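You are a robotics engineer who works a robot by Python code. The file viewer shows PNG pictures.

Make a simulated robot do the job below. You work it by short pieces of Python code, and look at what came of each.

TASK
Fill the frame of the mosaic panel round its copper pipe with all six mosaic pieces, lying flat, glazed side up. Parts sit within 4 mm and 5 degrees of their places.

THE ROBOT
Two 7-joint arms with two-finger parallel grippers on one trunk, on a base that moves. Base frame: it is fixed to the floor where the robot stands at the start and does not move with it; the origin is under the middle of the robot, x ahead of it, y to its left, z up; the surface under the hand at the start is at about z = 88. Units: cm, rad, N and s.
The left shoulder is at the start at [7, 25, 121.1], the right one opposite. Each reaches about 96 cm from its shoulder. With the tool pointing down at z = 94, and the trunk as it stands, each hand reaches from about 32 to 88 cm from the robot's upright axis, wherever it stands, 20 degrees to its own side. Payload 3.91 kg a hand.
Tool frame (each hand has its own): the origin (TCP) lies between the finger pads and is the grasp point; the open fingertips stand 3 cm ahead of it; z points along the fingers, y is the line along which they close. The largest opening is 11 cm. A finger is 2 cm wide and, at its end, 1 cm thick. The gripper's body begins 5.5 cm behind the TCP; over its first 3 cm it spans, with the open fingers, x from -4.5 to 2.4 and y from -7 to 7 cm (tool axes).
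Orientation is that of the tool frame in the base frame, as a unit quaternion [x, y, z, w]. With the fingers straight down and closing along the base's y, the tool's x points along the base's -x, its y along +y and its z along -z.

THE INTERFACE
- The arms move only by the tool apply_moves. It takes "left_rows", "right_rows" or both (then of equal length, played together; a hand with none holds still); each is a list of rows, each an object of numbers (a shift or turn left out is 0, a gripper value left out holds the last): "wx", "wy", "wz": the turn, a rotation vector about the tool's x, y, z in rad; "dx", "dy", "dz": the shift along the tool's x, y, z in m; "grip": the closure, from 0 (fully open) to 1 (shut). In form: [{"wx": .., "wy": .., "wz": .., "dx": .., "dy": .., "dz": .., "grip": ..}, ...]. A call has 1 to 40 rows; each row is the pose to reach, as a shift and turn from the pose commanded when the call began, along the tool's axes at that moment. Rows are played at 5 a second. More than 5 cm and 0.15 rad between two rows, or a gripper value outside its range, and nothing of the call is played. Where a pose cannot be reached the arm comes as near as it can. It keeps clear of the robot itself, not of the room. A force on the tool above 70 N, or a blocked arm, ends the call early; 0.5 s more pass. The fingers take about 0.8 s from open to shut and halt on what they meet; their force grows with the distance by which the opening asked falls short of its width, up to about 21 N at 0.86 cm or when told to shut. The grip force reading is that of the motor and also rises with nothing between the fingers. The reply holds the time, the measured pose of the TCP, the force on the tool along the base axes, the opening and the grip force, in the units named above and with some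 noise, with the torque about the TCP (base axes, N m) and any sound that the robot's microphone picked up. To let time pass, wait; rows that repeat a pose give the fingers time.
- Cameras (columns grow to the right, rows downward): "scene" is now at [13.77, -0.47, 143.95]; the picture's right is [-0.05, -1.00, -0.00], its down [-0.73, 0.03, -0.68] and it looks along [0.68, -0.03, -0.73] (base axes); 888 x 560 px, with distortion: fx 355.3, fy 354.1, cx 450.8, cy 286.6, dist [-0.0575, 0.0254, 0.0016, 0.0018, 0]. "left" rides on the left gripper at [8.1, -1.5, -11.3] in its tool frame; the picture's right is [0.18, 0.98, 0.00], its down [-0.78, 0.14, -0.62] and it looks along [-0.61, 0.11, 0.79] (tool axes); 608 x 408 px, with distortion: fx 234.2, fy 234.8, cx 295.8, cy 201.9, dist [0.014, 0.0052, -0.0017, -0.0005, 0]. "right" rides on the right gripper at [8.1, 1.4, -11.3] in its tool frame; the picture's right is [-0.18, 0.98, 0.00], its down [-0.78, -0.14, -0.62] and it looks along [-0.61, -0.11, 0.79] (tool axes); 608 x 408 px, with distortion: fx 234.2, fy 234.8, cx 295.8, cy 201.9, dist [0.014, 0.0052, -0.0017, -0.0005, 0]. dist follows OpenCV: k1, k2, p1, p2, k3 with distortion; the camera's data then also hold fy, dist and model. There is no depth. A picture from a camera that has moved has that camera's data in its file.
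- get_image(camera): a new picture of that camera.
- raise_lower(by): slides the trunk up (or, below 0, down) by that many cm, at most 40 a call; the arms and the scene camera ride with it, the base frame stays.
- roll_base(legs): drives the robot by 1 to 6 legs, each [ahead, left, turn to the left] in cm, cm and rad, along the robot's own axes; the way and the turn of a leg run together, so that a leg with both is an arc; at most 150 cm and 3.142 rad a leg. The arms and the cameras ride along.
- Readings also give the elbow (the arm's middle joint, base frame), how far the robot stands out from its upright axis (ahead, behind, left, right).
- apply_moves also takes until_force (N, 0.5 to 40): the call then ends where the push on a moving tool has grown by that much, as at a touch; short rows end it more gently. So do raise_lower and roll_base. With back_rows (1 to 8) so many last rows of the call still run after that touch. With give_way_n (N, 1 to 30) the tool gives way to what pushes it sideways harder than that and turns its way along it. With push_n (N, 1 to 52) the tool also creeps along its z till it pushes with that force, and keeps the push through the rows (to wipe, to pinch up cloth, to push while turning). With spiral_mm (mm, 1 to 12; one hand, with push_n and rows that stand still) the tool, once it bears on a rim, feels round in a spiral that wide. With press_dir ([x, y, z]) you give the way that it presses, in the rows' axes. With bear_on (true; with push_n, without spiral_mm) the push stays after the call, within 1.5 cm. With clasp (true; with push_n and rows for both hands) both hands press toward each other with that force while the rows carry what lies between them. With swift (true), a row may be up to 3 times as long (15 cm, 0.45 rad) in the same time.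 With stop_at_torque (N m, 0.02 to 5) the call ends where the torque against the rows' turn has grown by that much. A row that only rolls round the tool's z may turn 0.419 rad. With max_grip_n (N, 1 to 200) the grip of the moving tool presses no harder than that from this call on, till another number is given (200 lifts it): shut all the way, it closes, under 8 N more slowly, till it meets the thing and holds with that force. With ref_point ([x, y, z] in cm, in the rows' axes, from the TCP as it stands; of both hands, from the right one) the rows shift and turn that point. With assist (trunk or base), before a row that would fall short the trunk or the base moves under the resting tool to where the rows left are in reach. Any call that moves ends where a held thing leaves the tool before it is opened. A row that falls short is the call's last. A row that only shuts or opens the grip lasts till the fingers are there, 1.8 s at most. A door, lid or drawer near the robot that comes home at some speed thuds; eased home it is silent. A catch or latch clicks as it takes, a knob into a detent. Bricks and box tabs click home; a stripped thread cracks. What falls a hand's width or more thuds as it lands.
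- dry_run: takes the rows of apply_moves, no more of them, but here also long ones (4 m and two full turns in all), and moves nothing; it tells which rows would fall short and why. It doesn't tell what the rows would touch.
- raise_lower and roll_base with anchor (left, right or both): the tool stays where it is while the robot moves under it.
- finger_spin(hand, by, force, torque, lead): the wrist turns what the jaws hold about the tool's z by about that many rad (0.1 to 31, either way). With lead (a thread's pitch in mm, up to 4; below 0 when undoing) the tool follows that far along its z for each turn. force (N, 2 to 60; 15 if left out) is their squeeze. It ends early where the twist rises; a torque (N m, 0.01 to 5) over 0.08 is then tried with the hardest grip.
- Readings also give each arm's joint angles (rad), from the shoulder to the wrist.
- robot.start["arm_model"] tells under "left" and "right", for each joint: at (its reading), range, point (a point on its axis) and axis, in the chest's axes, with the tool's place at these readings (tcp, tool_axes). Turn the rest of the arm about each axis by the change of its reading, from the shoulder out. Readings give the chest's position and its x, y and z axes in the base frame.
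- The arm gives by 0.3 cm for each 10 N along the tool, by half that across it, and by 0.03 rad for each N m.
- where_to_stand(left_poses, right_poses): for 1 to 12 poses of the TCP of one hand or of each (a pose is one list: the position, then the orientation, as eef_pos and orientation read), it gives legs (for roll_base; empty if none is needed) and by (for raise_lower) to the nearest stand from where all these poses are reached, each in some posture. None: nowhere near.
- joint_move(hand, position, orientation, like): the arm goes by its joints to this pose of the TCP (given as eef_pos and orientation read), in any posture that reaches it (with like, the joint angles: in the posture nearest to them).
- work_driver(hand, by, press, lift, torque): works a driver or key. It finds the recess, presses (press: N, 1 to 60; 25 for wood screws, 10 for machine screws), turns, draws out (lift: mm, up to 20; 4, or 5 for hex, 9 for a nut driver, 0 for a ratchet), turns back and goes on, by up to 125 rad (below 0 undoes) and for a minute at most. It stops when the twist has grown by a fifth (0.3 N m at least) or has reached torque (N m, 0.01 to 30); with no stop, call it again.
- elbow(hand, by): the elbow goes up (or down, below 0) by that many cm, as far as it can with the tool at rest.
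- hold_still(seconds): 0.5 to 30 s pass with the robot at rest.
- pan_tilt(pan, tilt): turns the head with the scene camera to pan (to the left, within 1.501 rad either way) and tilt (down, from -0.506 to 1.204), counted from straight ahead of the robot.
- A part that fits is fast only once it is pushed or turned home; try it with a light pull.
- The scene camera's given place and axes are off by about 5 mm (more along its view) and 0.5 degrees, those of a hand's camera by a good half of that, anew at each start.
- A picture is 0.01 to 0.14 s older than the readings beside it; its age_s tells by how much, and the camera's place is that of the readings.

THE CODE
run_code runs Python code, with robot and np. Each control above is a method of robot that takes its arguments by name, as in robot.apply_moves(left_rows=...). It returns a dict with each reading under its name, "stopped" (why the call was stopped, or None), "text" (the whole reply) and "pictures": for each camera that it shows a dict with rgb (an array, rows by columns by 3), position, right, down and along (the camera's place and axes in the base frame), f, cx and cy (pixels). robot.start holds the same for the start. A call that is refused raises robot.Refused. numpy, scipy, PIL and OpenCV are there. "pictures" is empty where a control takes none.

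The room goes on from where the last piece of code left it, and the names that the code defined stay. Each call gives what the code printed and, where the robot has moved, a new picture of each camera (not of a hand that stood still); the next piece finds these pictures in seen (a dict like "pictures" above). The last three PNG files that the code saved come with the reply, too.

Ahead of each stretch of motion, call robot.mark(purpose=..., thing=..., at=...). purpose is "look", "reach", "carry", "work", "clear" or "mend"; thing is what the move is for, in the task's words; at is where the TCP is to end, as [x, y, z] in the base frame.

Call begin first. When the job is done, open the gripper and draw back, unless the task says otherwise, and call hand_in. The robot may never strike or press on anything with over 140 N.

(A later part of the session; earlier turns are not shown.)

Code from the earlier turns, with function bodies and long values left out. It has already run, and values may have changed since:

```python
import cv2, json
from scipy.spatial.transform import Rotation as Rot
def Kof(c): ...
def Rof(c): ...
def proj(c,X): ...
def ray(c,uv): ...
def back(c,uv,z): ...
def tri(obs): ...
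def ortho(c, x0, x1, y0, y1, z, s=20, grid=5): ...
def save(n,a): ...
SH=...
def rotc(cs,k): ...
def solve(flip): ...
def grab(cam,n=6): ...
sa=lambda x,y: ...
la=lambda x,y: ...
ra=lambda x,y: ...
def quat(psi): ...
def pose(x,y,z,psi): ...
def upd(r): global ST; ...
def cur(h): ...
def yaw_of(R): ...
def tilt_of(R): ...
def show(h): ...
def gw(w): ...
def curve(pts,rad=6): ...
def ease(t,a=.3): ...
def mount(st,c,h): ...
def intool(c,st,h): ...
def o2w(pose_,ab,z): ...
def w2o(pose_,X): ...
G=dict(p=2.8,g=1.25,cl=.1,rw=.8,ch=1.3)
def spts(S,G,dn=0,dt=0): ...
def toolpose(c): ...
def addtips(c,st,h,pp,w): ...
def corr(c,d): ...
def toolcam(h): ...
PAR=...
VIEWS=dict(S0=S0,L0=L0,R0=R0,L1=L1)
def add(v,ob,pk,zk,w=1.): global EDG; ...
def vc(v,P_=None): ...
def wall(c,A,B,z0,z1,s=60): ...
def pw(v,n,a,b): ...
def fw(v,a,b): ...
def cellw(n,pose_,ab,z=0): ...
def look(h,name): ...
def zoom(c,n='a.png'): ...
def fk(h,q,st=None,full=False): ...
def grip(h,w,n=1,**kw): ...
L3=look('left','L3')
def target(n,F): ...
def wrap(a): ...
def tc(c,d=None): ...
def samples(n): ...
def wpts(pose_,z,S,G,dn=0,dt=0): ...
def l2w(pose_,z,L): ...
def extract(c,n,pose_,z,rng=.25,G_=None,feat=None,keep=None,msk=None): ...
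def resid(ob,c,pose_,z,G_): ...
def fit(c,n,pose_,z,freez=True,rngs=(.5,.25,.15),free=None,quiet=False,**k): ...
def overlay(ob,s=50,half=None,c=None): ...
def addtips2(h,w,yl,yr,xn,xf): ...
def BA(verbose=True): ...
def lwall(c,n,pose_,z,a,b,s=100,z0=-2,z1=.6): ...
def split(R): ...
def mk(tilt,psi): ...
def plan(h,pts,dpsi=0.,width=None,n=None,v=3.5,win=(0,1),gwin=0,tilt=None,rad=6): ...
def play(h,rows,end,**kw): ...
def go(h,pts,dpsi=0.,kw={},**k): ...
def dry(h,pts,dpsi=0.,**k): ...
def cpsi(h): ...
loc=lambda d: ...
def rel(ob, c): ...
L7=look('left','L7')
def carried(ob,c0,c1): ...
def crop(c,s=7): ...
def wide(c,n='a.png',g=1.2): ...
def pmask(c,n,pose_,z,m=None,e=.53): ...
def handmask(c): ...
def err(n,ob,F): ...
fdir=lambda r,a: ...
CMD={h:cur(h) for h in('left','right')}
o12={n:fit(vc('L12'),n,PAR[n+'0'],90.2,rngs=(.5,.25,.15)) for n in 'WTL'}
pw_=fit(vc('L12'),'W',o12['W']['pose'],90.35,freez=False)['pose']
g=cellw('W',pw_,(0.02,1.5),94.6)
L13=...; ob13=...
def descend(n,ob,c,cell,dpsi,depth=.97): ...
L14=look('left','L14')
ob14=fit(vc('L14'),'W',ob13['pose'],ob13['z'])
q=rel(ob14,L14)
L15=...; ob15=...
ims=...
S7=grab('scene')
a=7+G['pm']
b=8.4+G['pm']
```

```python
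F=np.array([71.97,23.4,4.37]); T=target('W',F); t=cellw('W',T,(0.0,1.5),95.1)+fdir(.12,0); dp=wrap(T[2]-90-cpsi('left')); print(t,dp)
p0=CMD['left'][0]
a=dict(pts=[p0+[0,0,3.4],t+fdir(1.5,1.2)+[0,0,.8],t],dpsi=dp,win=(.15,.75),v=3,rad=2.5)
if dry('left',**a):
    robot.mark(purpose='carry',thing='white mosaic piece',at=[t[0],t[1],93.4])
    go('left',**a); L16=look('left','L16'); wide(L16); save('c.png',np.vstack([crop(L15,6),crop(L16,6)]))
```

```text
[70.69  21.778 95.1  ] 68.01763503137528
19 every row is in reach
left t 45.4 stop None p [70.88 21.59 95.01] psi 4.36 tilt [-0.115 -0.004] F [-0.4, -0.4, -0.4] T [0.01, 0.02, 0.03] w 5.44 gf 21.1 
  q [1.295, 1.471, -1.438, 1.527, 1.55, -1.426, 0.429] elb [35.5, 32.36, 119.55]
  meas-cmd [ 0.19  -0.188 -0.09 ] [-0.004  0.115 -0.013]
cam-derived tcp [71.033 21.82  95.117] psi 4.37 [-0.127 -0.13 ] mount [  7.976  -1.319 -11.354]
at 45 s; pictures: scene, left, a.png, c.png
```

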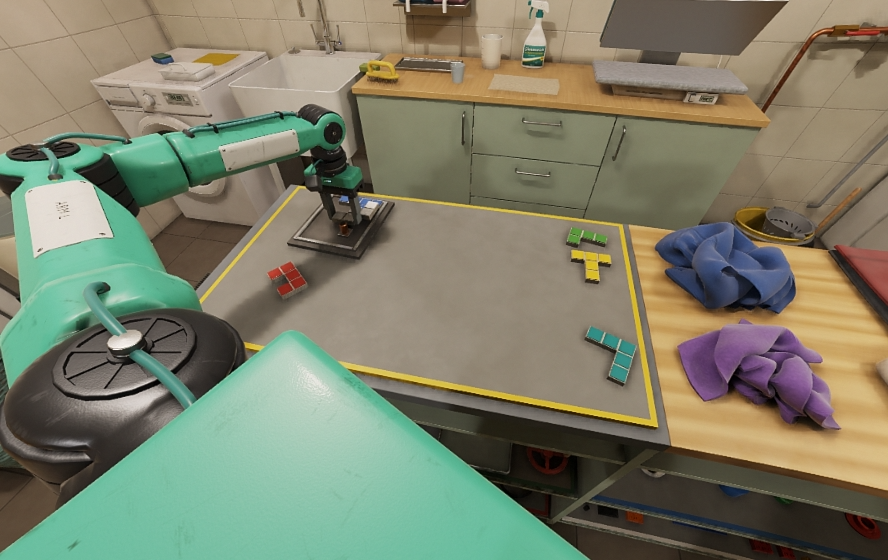

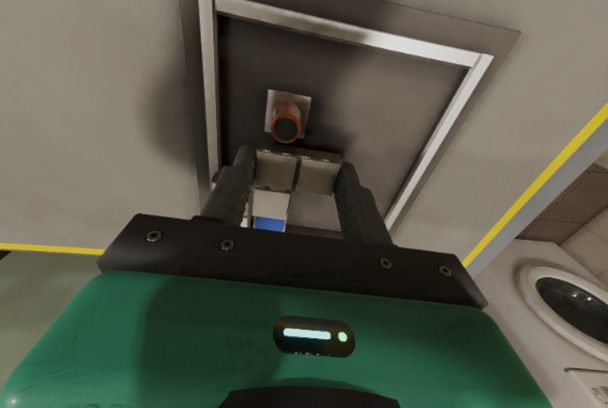

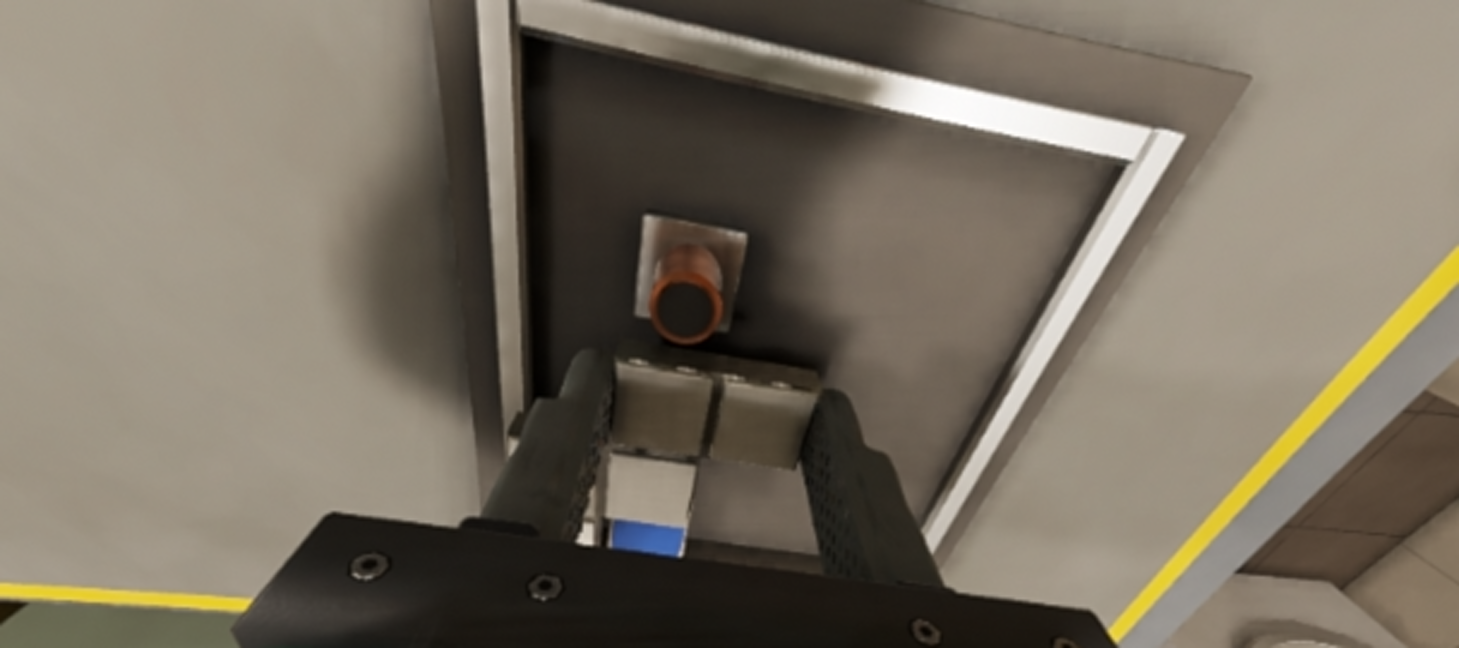

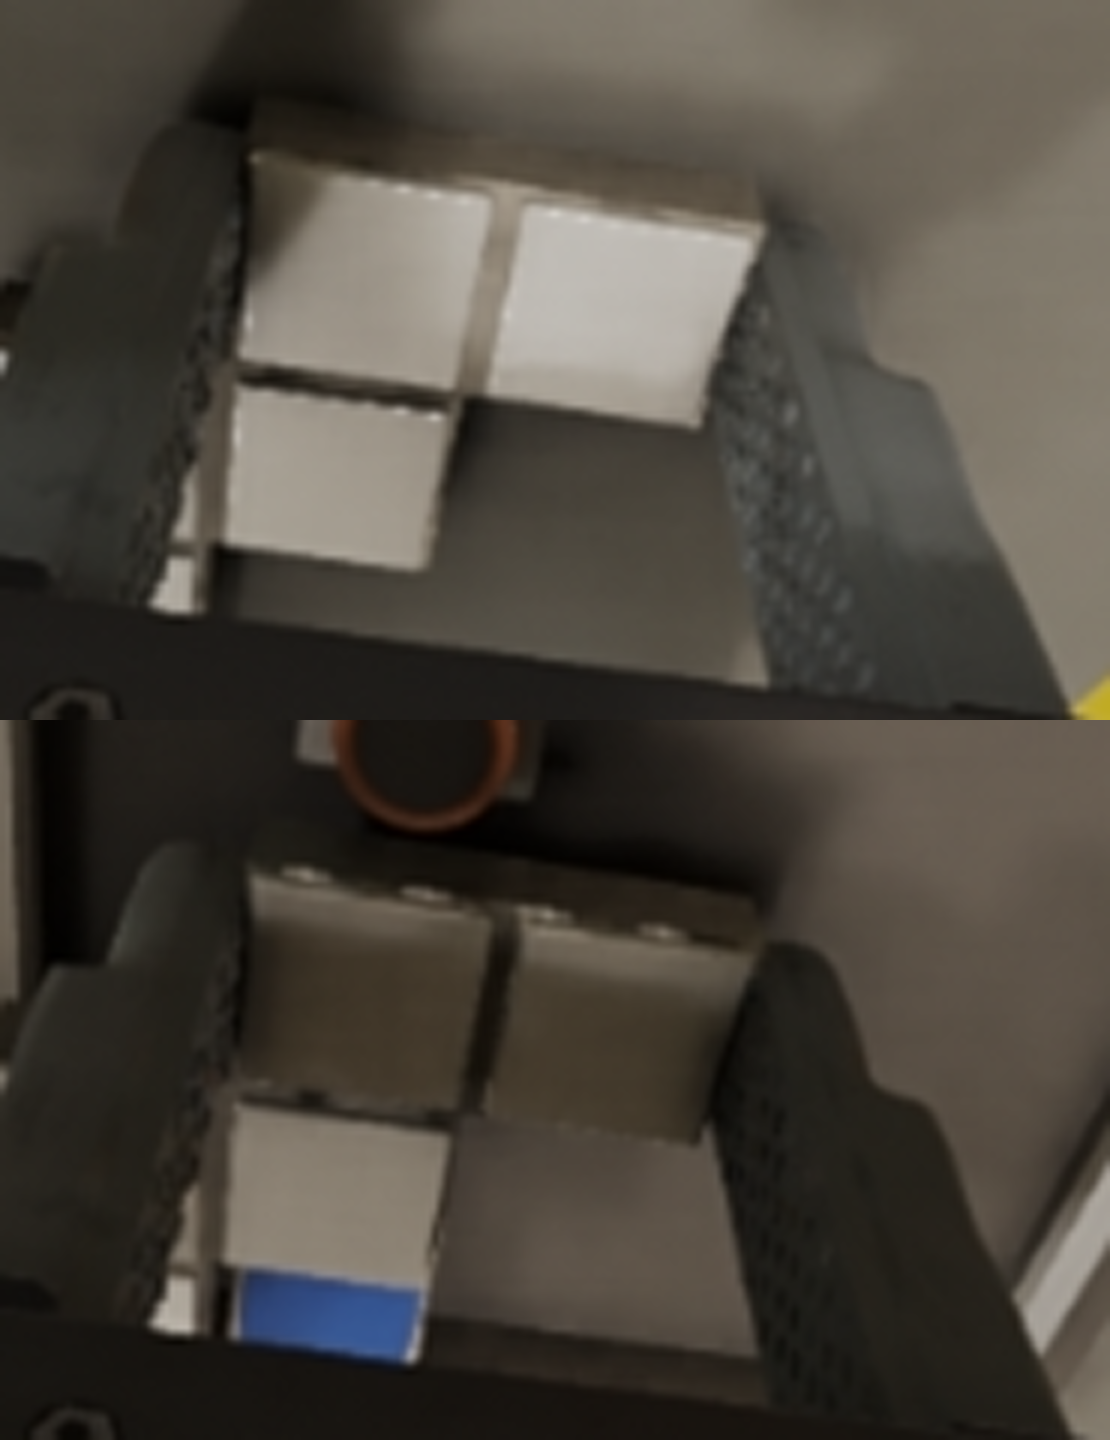

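```python
def held(n,v,ob,depth):
    c=VIEWS[v]; return fit(vc(v),n,ob['pose'][:3],toolpose(c)[0][2]-3+depth,freez=False,rngs=(.25,.15))
pz=carried(ob15,L15,L16)
of16=fit(vc('L16'),'F',F,90.9,rngs=(.4,.2,.15),msk=pmask(vc('L16'),'W',*pz)); add('L16',of16,'F1','zr',1)
BA()
ob15=held('W','L15',ob15,.97); rel(ob15,L15); pz=carried(ob15,L15,L16)
of16=fit(vc('L16'),'F',of16['pose'],90.9,rngs=(.2,.15),msk=pmask(vc('L16'),'W',*pz))
fit(vc('L16'),'F',np.r_[of16['pose'],0,0],90.9,rngs=(.2,.15),msk=pmask(vc('L16'),'W',*pz))
err('W',dict(pose=pz[0],z=pz[1]),of16['pose'])
ob16=fit(vc('L16'),'W',pz[0][:3],pz[1],freez=False,rngs=(.2,.15)); err('W',ob16,of16['pose'])
print('tcp in frame',w2o(of16['pose'],toolpose(L16)[0])-np.array([.5,-.5])*2.8)
save('b.png',np.hstack([overlay(of16,40),overlay(ob16,60,8)]))
```

```text
left F [72.103 23.506  4.373 91.083 -0.03 ] 99 mad 0.25
cost 238.17383626257256 2266
left [0.1024, 0.0386, 0.2714, 0.0051, 0.0025, 0.002] +- [0.028 0.028 0.059 0.001 0.001 0.002]
right [0.0213, -0.0228, -0.3934, 0.0038, -0.0049, -0.0025] +- [0.045 0.057 0.081 0.003 0.002 0.002]
scene [0.2357, 0.037, 0.3177, -0.0019, -0.001, -0.0045] +- [0.253 0.231 0.12  0.003 0.003 0.002]
p [2.801] +- [0.002]
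cl [0.19] +- [0.015]
ch [1.325] +- [0.011]
zt [90.299] +- [0.069]
zr [90.897] +- [0.067]
Y0 [75.0413, 4.1095, 20.1958] +- [0.042 0.036 0.152]
U0 [51.962, 24.3906, -30.1529] +- [0.056 0.063 0.473]
W0 [77.9062, -16.0162, 26.2748] +- [0.065 0.059 0.282]
T0 [77.7168, -33.9751, 8.0668] +- [0.079 0.074 0.195]
L0 [85.8793, -31.7413, -4.1596] +- [0.085 0.077 0.291]
V0 [56.5929, -39.9163, -11.5873] +- [0.116 0.092 0.622]
F0 [71.9757, 23.3666, 4.4361] +- [0.042 0.034 0.11 ]
zy [91.0056] +- [0.079]
Y1 [78.6106, 13.294, 97.0822, 25.8571, 2.8886] +- [0.04  0.033 0.168 0.502 0.37 ]
ro [0.8589] +- [0.014]
cz [0.3488] +- [0.011]
dc [-0.0538] +- [0.026]
dp [0.7365] +- [0.019]
pm [2.0638] +- [0.02]
zs [91.5839] +- [0.121]
Y2 [78.5804, 22.1231, 184.2399] +- [0.069 0.04  0.349]
F1 [72.0889, 23.4915, 4.4349] +- [0.081 0.087 0.143]
left W [ 78.031 -16.119  26.522  90.406  -0.   ] 30 mad 0.11
tcp at cell [-0.003  1.505] depth 0.970 normal in tool (deg) [ 0.214 -0.145] dpsi -90.42
left F [72.09  23.492  4.451 90.899 -0.008] 108 mad 0.15
left F [72.091 23.475  4.458  0.272  0.066 90.884 -0.009] 108 mad 0.15
W off (right, ahead) [0.183 0.238] turn 0.33 z 93.09
left W [73.325 20.004 94.769 93.09   0.005] 25 mad 0.14
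W off (right, ahead) [0.213 0.12 ] turn 0.32 z 93.09
tcp in frame [0.185 0.217]
at 45 s; pictures: b.png
```

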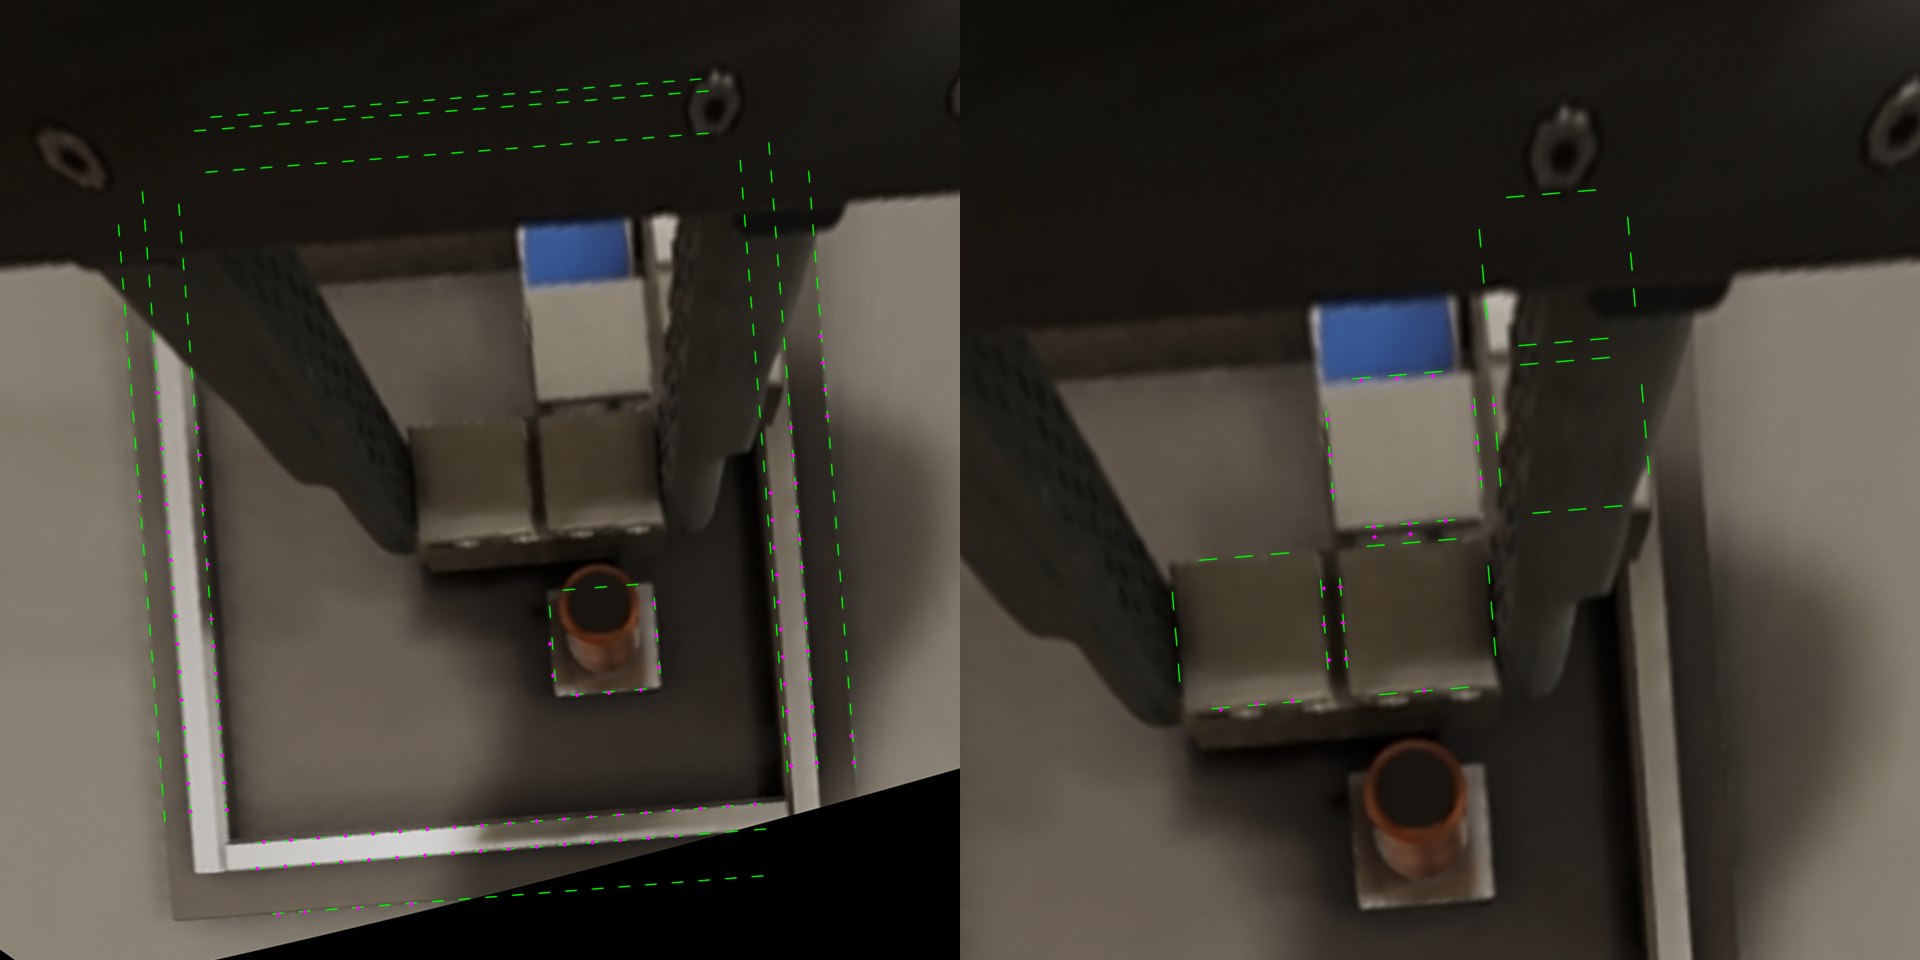

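```python
F=of16['pose']; q=CMD['left'][0]+fdir(-.04,-.12)
go('left',[q+[0,0,-.2],q+[0,0,-1.8]],-.2,n=9,win=(0,.35),rad=.2,kw=dict(until_force=4))
L17=look('left','L17'); wide(L17)
pz=carried(ob15,L15,L17)
of17=fit(vc('L17'),'F',F,90.9,rngs=(.35,.2,.15),msk=pmask(vc('L17'),'W',*pz)); err('W',dict(pose=pz[0],z=pz[1]),of17['pose'])
save('c.png',np.vstack([crop(L16,6),crop(L17,6)]))
```

```text
left t 47.7 stop stopped in row 9 (left hand): the force on the tool changed by as much as was asked; the commanded pose now lies on the row's line, as far along as the tool got p [70.75 21.81 93.68] psi 4.36 tilt [-0.115 -0.004] F [0.1, 0.8, -1.1] T [0.02, 0.0, 0.01] w 5.44 gf 21.1 
  q [1.269, 1.468, -1.445, 1.52, 1.548, -1.393, 0.428] elb [35.55, 32.26, 119.33]
  meas-cmd [0.183 0.002 0.38 ] [-0.004  0.115  0.187]
cam-derived tcp [70.824 21.821 93.521] psi 4.38 [-0.168 -0.138] mount [  8.062  -1.533 -11.094]
left F [71.974 23.415  4.46  90.864 -0.008] 118 mad 0.13
W off (right, ahead) [0.097 0.149] turn 0.34 z 91.49
at 48 s; pictures: scene, left, a.png, c.png
```

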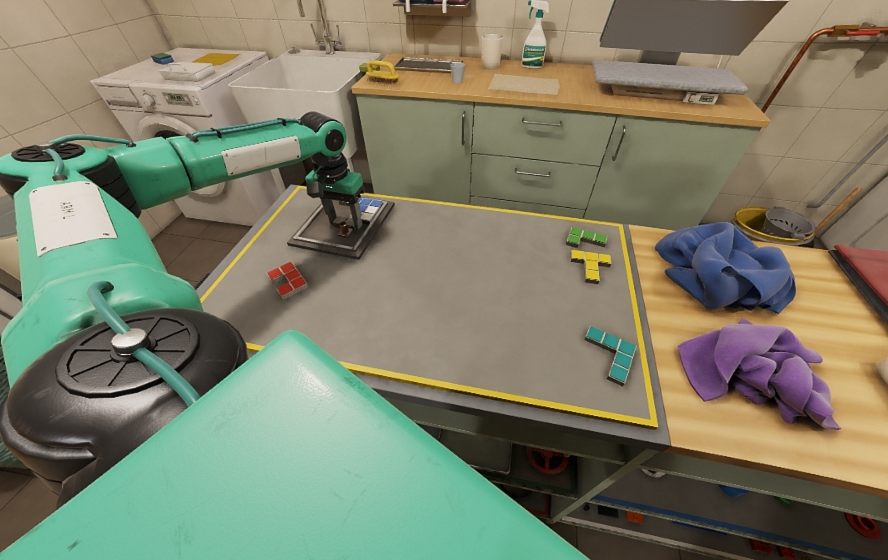

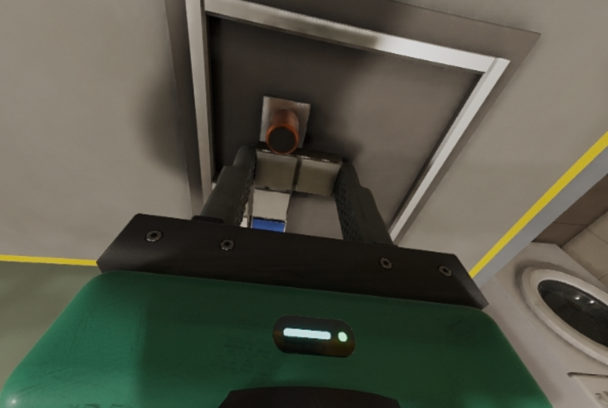

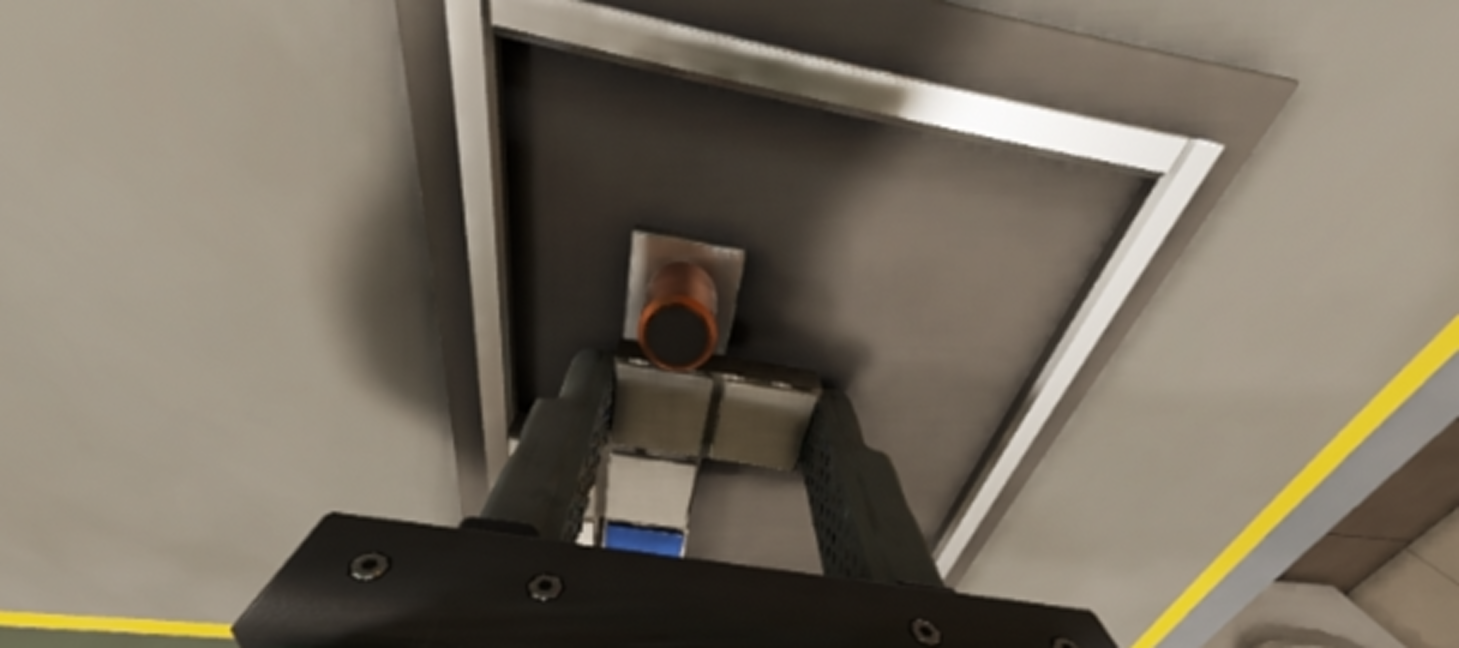

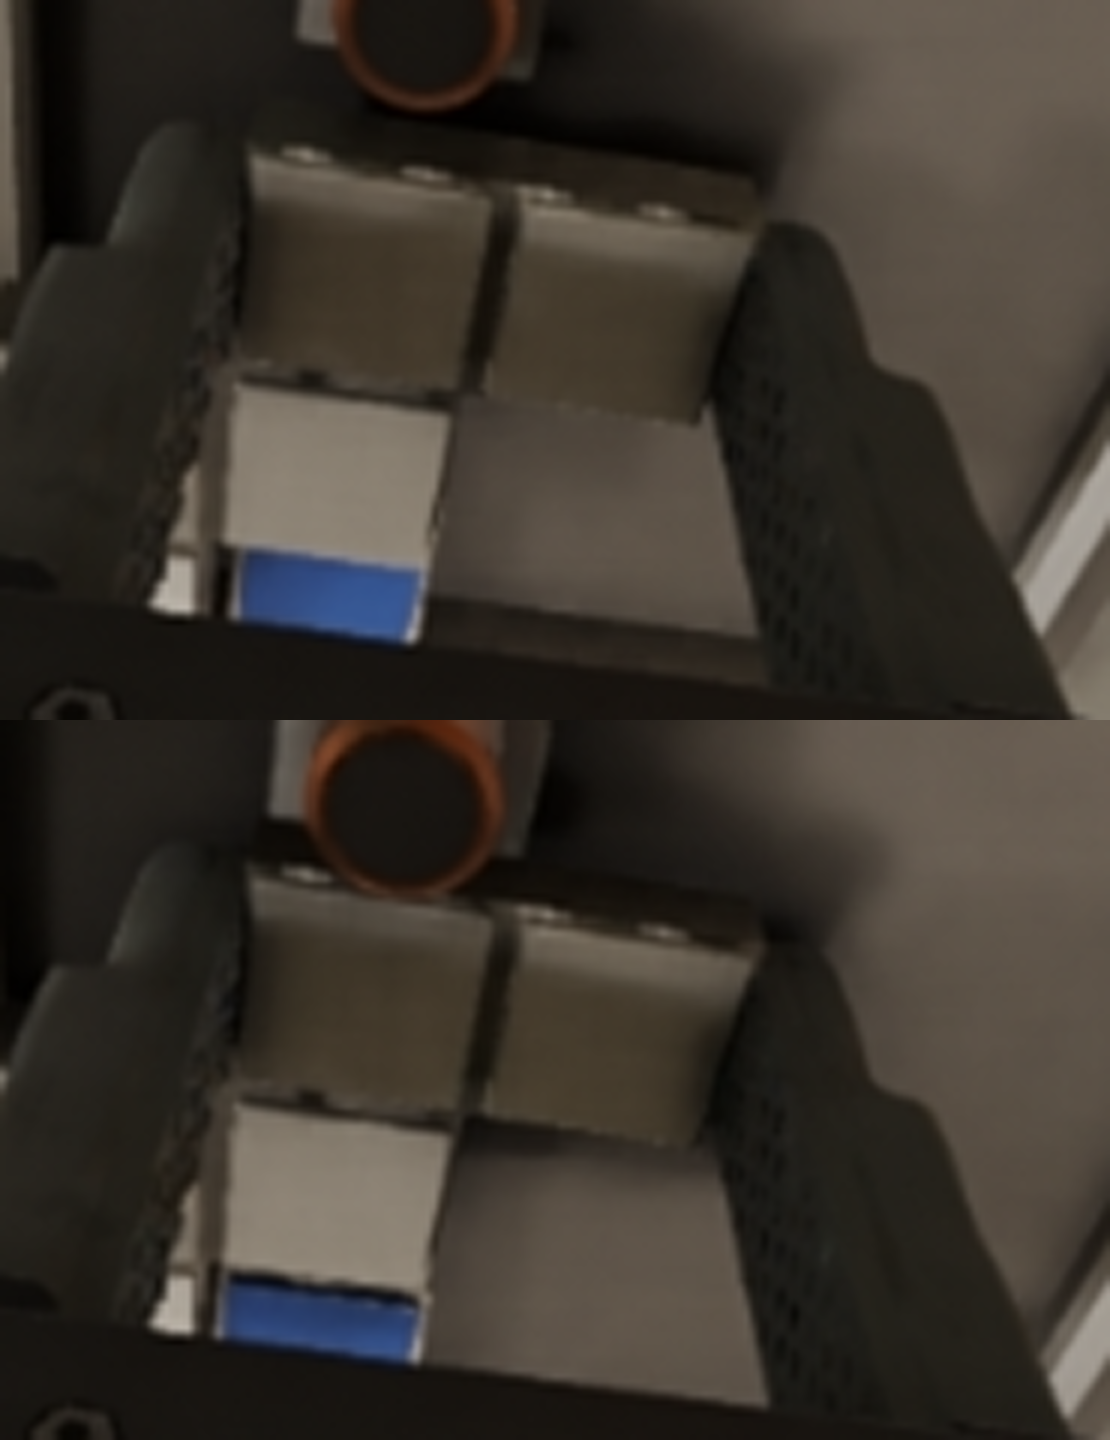

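```python
add('L17',of17,'F1','zr',1)
g=cellw('U',PAR['U0'],(1,.6),94.7); p0=CMD['left'][0]
robot.mark(purpose='clear',thing='white mosaic piece',at=(p0+[0,0,7]).tolist())
grip('left',6.6)
a=dict(pts=[p0+[0,0,9],g+[0,0,6],g],dpsi=PAR['U0'][2]-cpsi('left'),width=10.2,gwin=.4,win=(.3,.9),tilt=(0,0),v=3,rad=4)
if dry('left',**a):
    robot.mark(purpose='reach',thing='red mosaic piece',at=[g[0],g[1],92.3])
    go('left',**a); L18=look('left','L18'); zoom(L18)
    ob18=fit(vc('L18'),'U',PAR['U0'],90.3); rel(ob18,L18); save('b.png',overlay(ob18,60))
    S8=grab('scene'); save('c.png',cv2.resize(S8['rgb'][175:270,275:405],None,fx=9,fy=9,interpolation=cv2.INTER_CUBIC))
```

```text
left t 49.0 stop None p [70.63 21.82 93.65] psi 4.36 tilt [-0.119  0.11 ] F [0.3, -0.2, -0.3] T [-0.03, 0.0, 0.01] w 6.64 gf 0.1 
  q [1.269, 1.468, -1.445, 1.522, 1.55, -1.393, 0.428] elb [35.64, 32.61, 119.19]
15 every row is in reach
left t 52.6 stop None p [51.95 24.39 94.52] psi -30.27 tilt [ 0.191 -0.171] F [-1.1, -0.2, 0.2] T [-0.01, 0.01, 0.0] w 10.26 gf 0.1 
  q [1.276, 1.932, -1.574, 2.026, 1.539, -1.269, -0.133] elb [18.16, 36.28, 124.59]
  meas-cmd [-0.012 -0.001 -0.18 ] [-0.17  -0.192 -0.116]
cam-derived tcp [52.032 24.464 94.461] psi -30.30 [-0.01  -0.055] mount [  8.072  -1.45  -11.214]
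left U [ 51.906  24.495 -30.648  90.277   0.009] 60 mad 0.15
tcp at cell [0.987 0.644] depth -1.184 normal in tool (deg) [-0.019 -0.053] dpsi 0.34
at 53 s; pictures: scene, left, a.png, b.png, c.png
```

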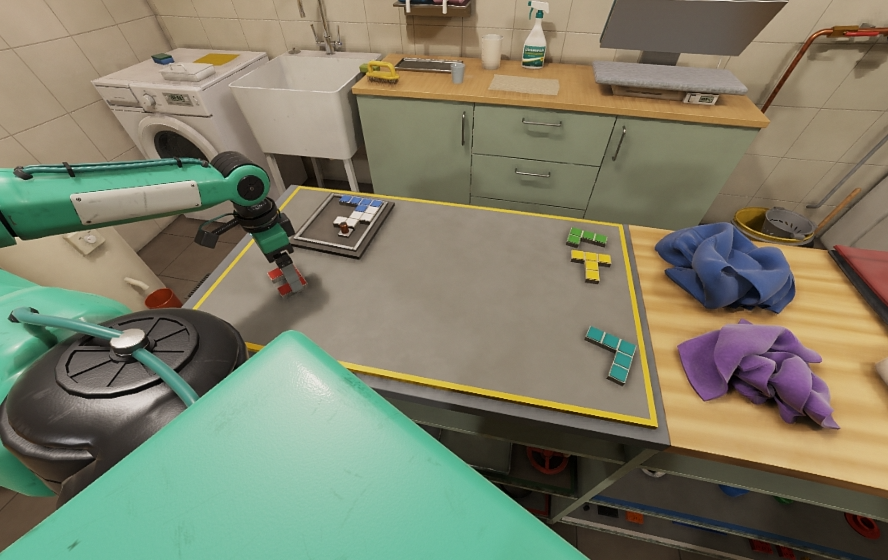

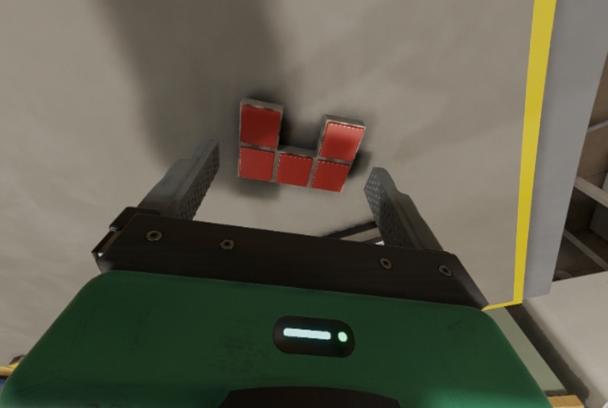

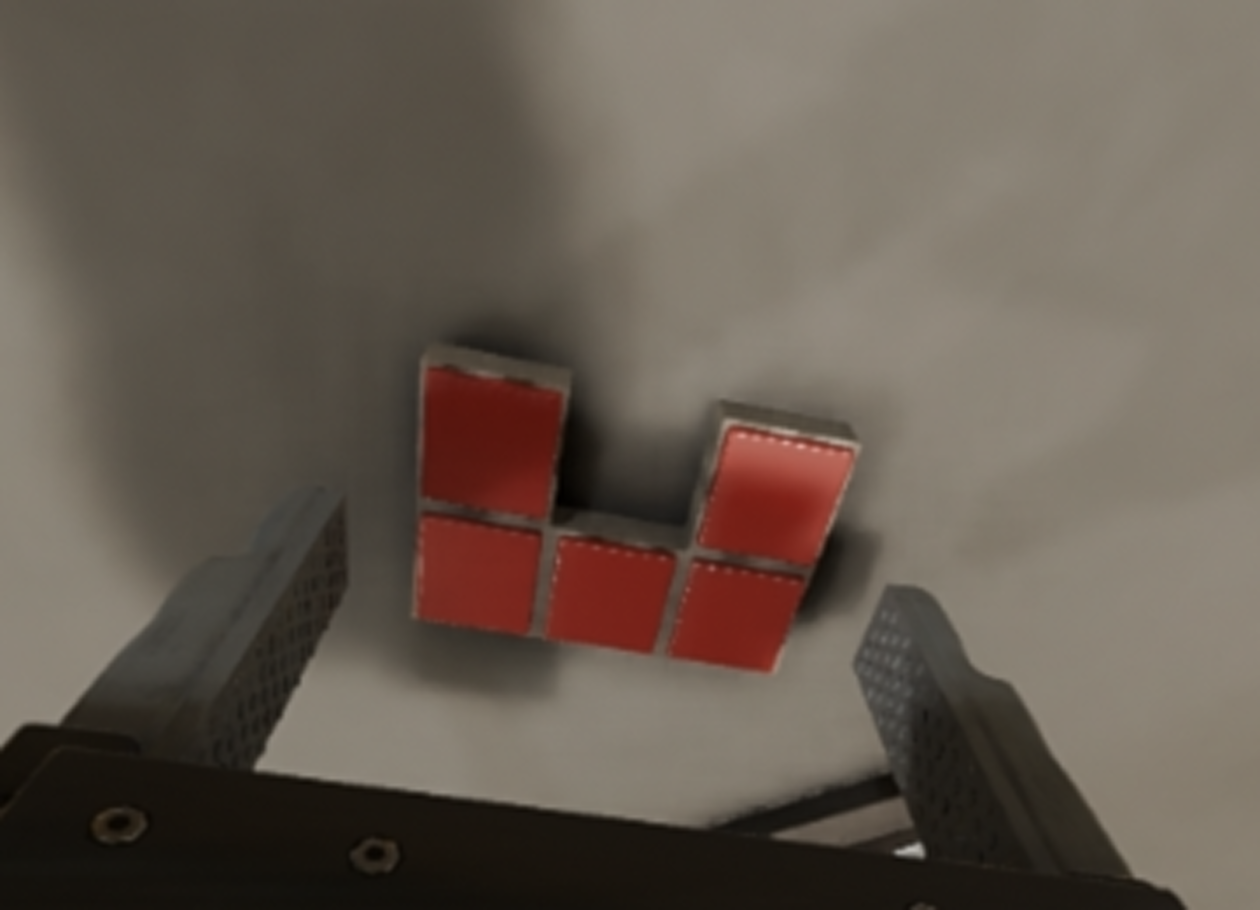

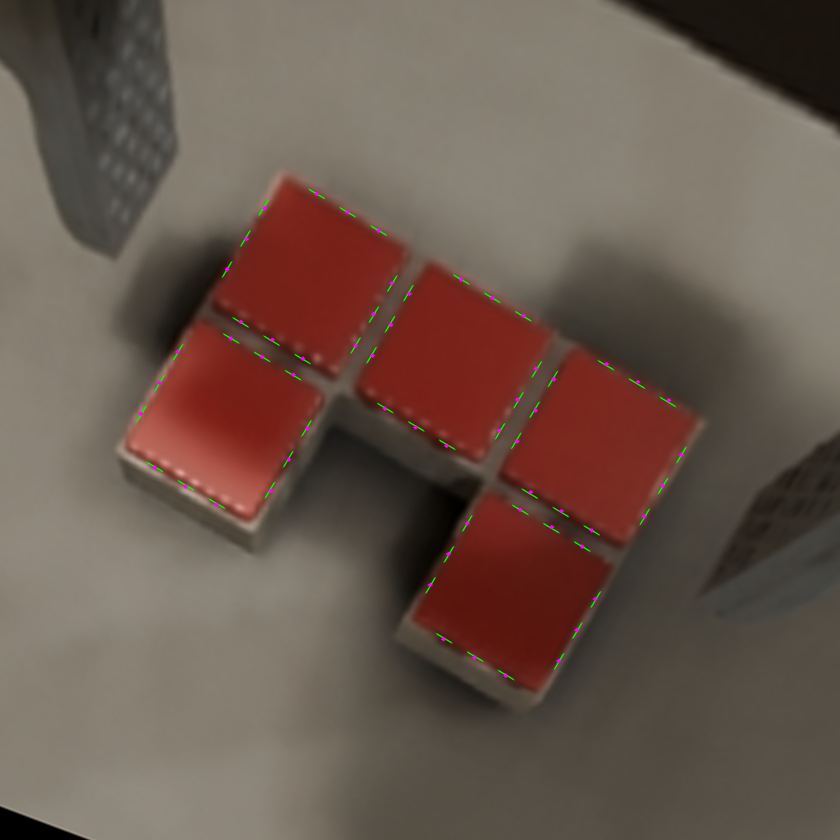

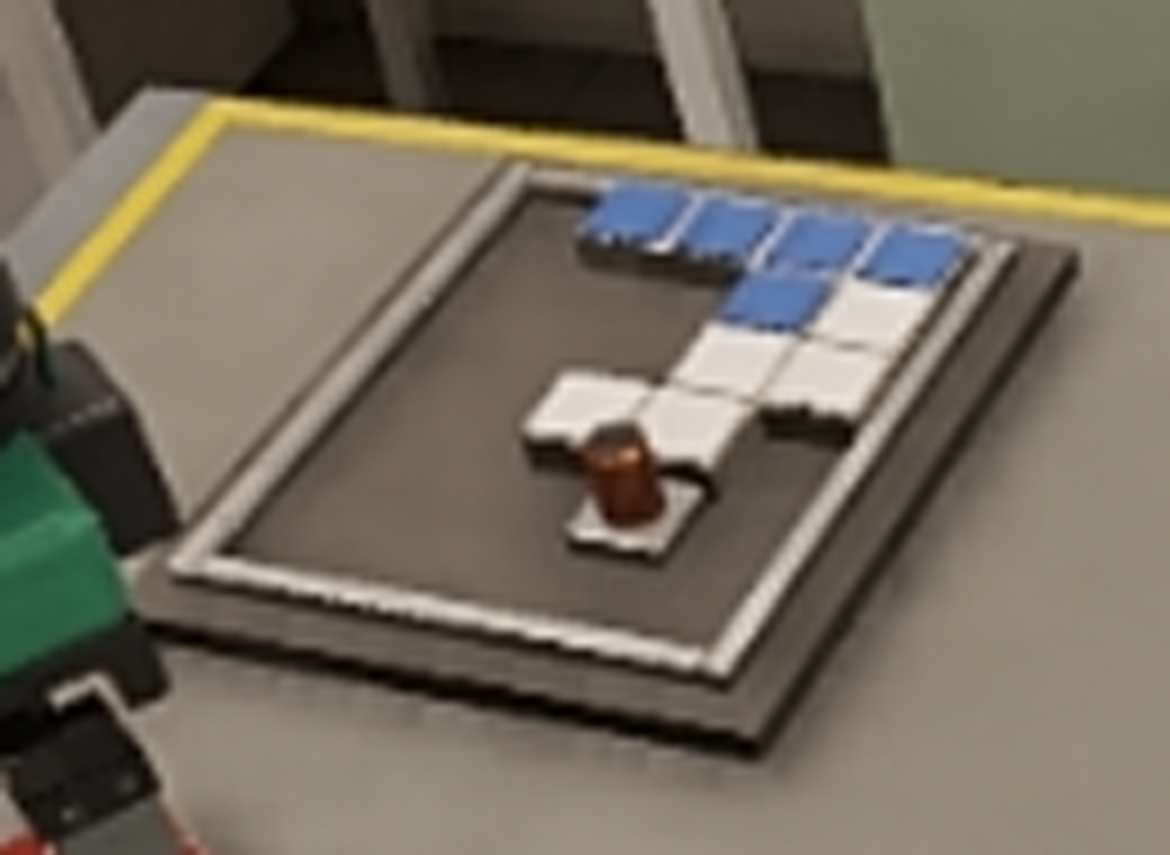

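```python
add('L18',ob18,'U0','zt',1)
descend('U',ob18,L18,(1,.65),0,.98)
L19=look('left','L19'); ob19=fit(vc('L19'),'U',ob18['pose'],ob18['z']); q=rel(ob19,L19)
if 3-q[2]>.83:
    grip('left',7.0)
    L20=look('left','L20'); ob20=fit(vc('L20'),'U',ob19['pose'],ob19['z']); rel(ob20,L20)
    save('a.png',np.clip(1.3*ortho(tc(L20,PAR['left']),-4.5,4.5,-6.5,6.5,-3,100,1).astype(float),0,255).astype(np.uint8))
```

```text
d [-0.005 -0.04  -2.164]
left t 54.2 stop None p [51.89 24.4  92.43] psi -30.85 tilt [ 0.08  -0.141] F [0.5, -1.1, 0.1] T [0.02, -0.02, -0.01] w 10.26 gf 0.1 
  q [1.278, 1.915, -1.627, 2.014, 1.517, -1.223, -0.134] elb [18.78, 36.19, 124.17]
  meas-cmd [-0.067  0.05  -0.106] [-0.141 -0.08  -0.355]
cam-derived tcp [52.004 24.521 92.52 ] psi -30.77 [-0.035 -0.103] mount [  8.088  -1.405 -11.348]
left U [ 51.871  24.557 -30.656  90.394   0.011] 60 mad 0.25
tcp at cell [0.987 0.647] depth 0.874 normal in tool (deg) [-0.023 -0.106] dpsi -0.11
left t 54.8 stop None p [51.9  24.4  92.42] psi -30.85 tilt [-0.03 -0.11] F [-0.1, -0.5, 0.3] T [-0.01, 0.01, 0.06] w 8.25 gf 21.0 
  q [1.278, 1.915, -1.627, 2.012, 1.517, -1.223, -0.136] elb [18.78, 36.19, 124.17]
cam-derived tcp [52.02  24.521 92.503] psi -30.78 [-0.102 -0.147] mount [  8.098  -1.392 -11.332]
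left U [ 51.857  24.576 -30.694  90.417   0.014] 52 mad 0.17
tcp at cell [0.987 0.66 ] depth 0.914 normal in tool (deg) [ 0.012 -0.178] dpsi -0.09
at 55 s; pictures: scene, left, a.png
```

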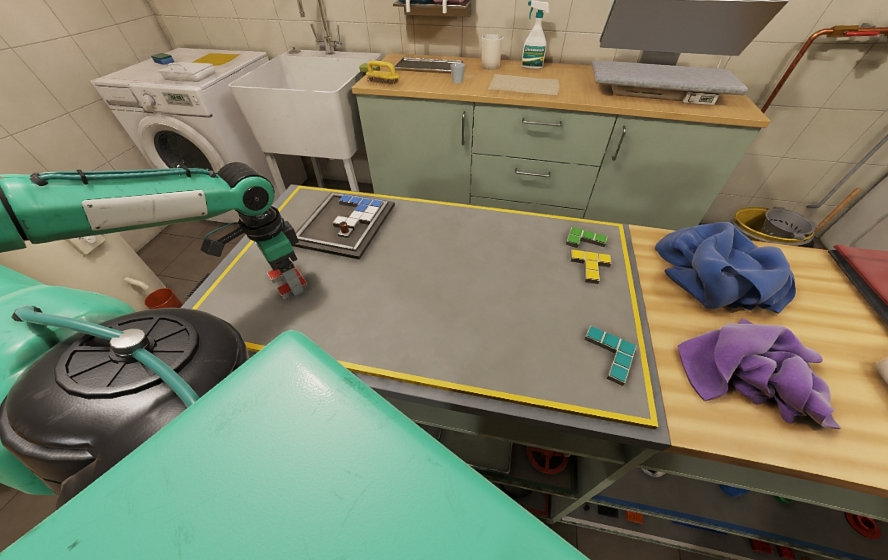

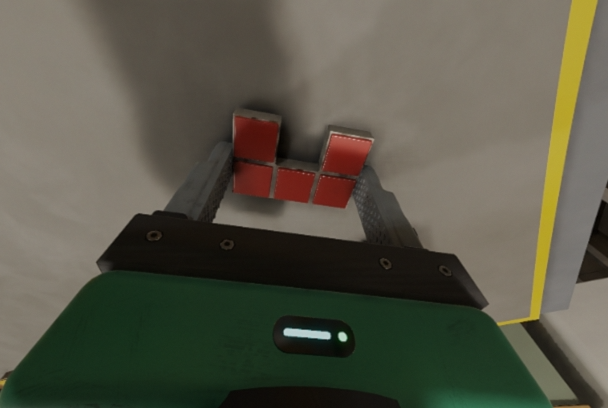

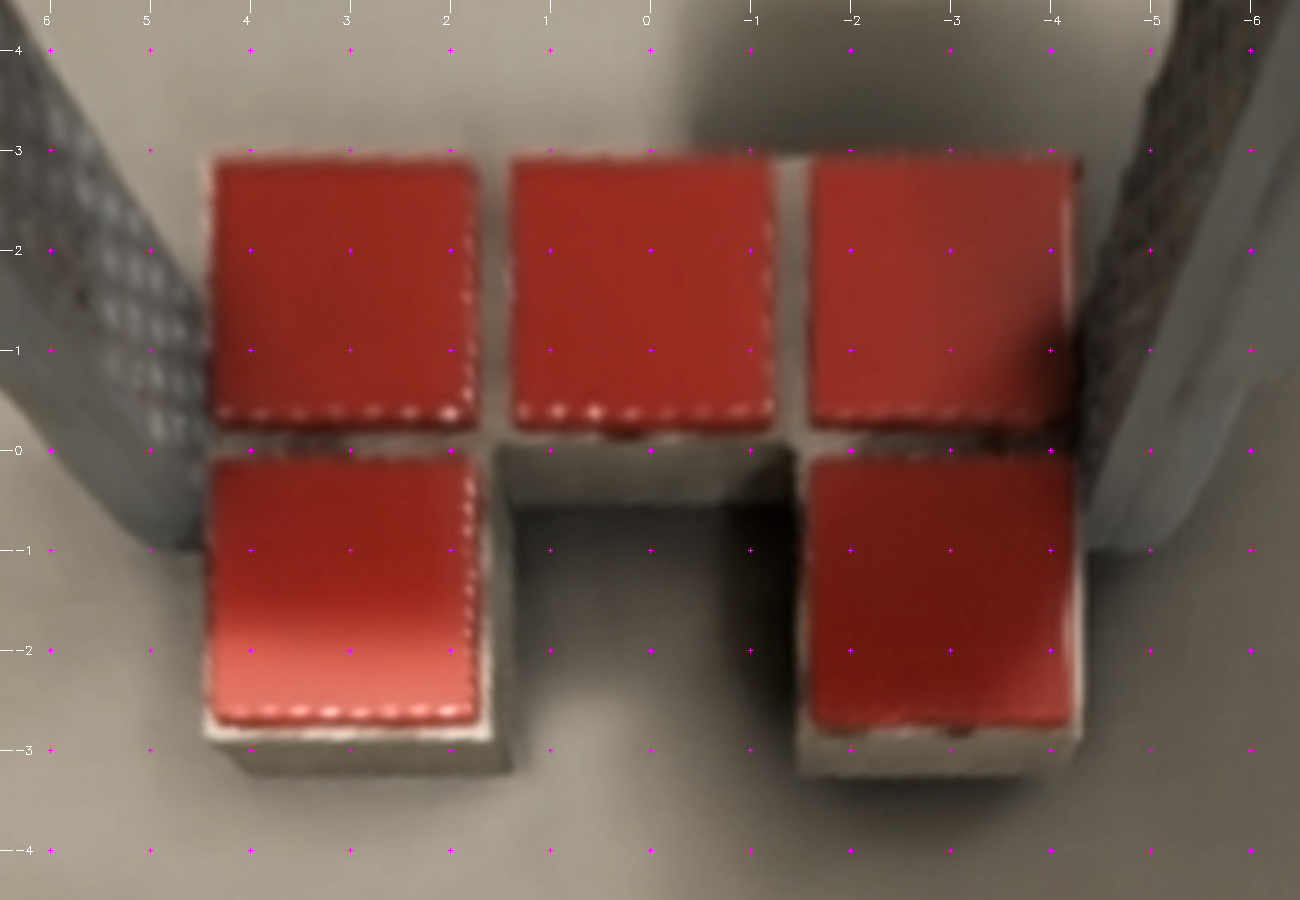

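```python
F=np.array([72.0,23.45,4.45]); T=target('U',F); t=cellw('U',T,(.99,.66),95.2)+fdir(0,.05); dp=wrap(T[2]-cpsi('left')); print(t,dp)
p0=CMD['left'][0]
a=dict(pts=[p0+[0,0,3.5],t+fdir(-3,-3)+[0,0,.8],t],dpsi=dp,win=(.12,.8),v=3,rad=2.5)
def clearance(n,cell,dpsi_,a):
    rows,_=plan('left',**a); p0,R0_=CMD['left']; pipe=o2w(F,[2.8,-4.2],0); out=[]
    for r in rows:
        p=p0+R0_.apply([r['dx'],r['dy'],r['dz']])*100; th=split(R0_*Rot.from_rotvec([r['wx'],r['wy'],r['wz']]))[1]-dpsi_
        ab=w2o([p[0],p[1],th],pipe)+np.array(cell)*2.8
        out.append(min(np.linalg.norm(np.maximum(abs(ab-np.array(c)*2.8)-1.35,0)) for c in SH[n])-.85)
    print('pipe clearance',np.round(out,1)); return min(out)
if clearance('U',(.99,.66),0,a)>.4 and dry('left',**a):
    robot.mark(purpose='carry',thing='red mosaic piece',at=[t[0],t[1],93.5])
    go('left',**a); L21=look('left','L21'); wide(L21)
    pz=carried(ob20,L20,L21); c=vc('L21')
    ob21=fit(c,'U',*pz,rngs=(.25,.15)); rel(ob21,L21)
    mu=pmask(c,'U',*pz); m=pmask(c,'W',target('W',F),91.45,pmask(c,'Y',target('Y',F),91.45,mu.copy()))
    of21=fit(c,'F',F,90.9,rngs=(.4,.2,.15),msk=m); F=of21['pose']; err('U',ob21,F)
    ow=fit(c,'W',target('W',F),91.45,msk=mu); err('W',ow,F); oy_=fit(c,'Y',target('Y',F),91.45,msk=mu); err('Y',oy_,F)
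    save('b.png',np.hstack([overlay(of21,40),overlay(ow,60,8)]))
```

```text
[70.482 25.186 95.2  ] 124.94697334228528
pipe clearance [12.7 12.7 12.7 12.8 12.9 13.  12.8 12.  10.6  9.   7.6  6.3  5.3  4.7  4.4  3.7  2.6  1.8  2.2  2.9  3.   2.8  2.2  1.7  1.3  1.   0.8  0.6  0.6]
29 every row is in reach
left t 60.9 stop None p [70.43 25.11 95.14] psi 93.97 tilt [ 0.408 -0.067] F [-0.6, -0.3, -0.6] T [0.02, 0.01, 0.0] w 8.24 gf 21.1 
  q [1.26, 1.508, -1.405, 1.482, 1.566, -1.415, 1.911] elb [34.24, 33.05, 119.77]
  meas-cmd [-0.052 -0.076 -0.06 ] [-0.065 -0.408 -0.478]
cam-derived tcp [70.36  25.09  95.108] psi 94.08 [ 0.385 -0.346] mount [  8.107  -1.512 -11.246]
left U [70.403 24.907 93.938  0.758 -0.62  93.015  0.007] 52 mad 0.16
tcp at cell [0.998 0.676] depth 0.909 normal in tool (deg) [1.085 0.313] dpsi 0.14
left F [71.831 23.3    4.501 90.917 -0.01 ] 115 mad 0.08
U off (right, ahead) [-0.034  0.103] turn -0.56 z 93.01
left W [73.052 19.912 95.055 91.545  0.008] 50 mad 0.22
W off (right, ahead) [0.112 0.111] turn 0.55 z 91.54
left Y [ 78.513  22.103 184.386  91.46    0.011] 49 mad 0.05
Y off (right, ahead) [0.037 0.125] turn -0.12 z 91.46
at 61 s; pictures: scene, left, a.png, b.png
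```

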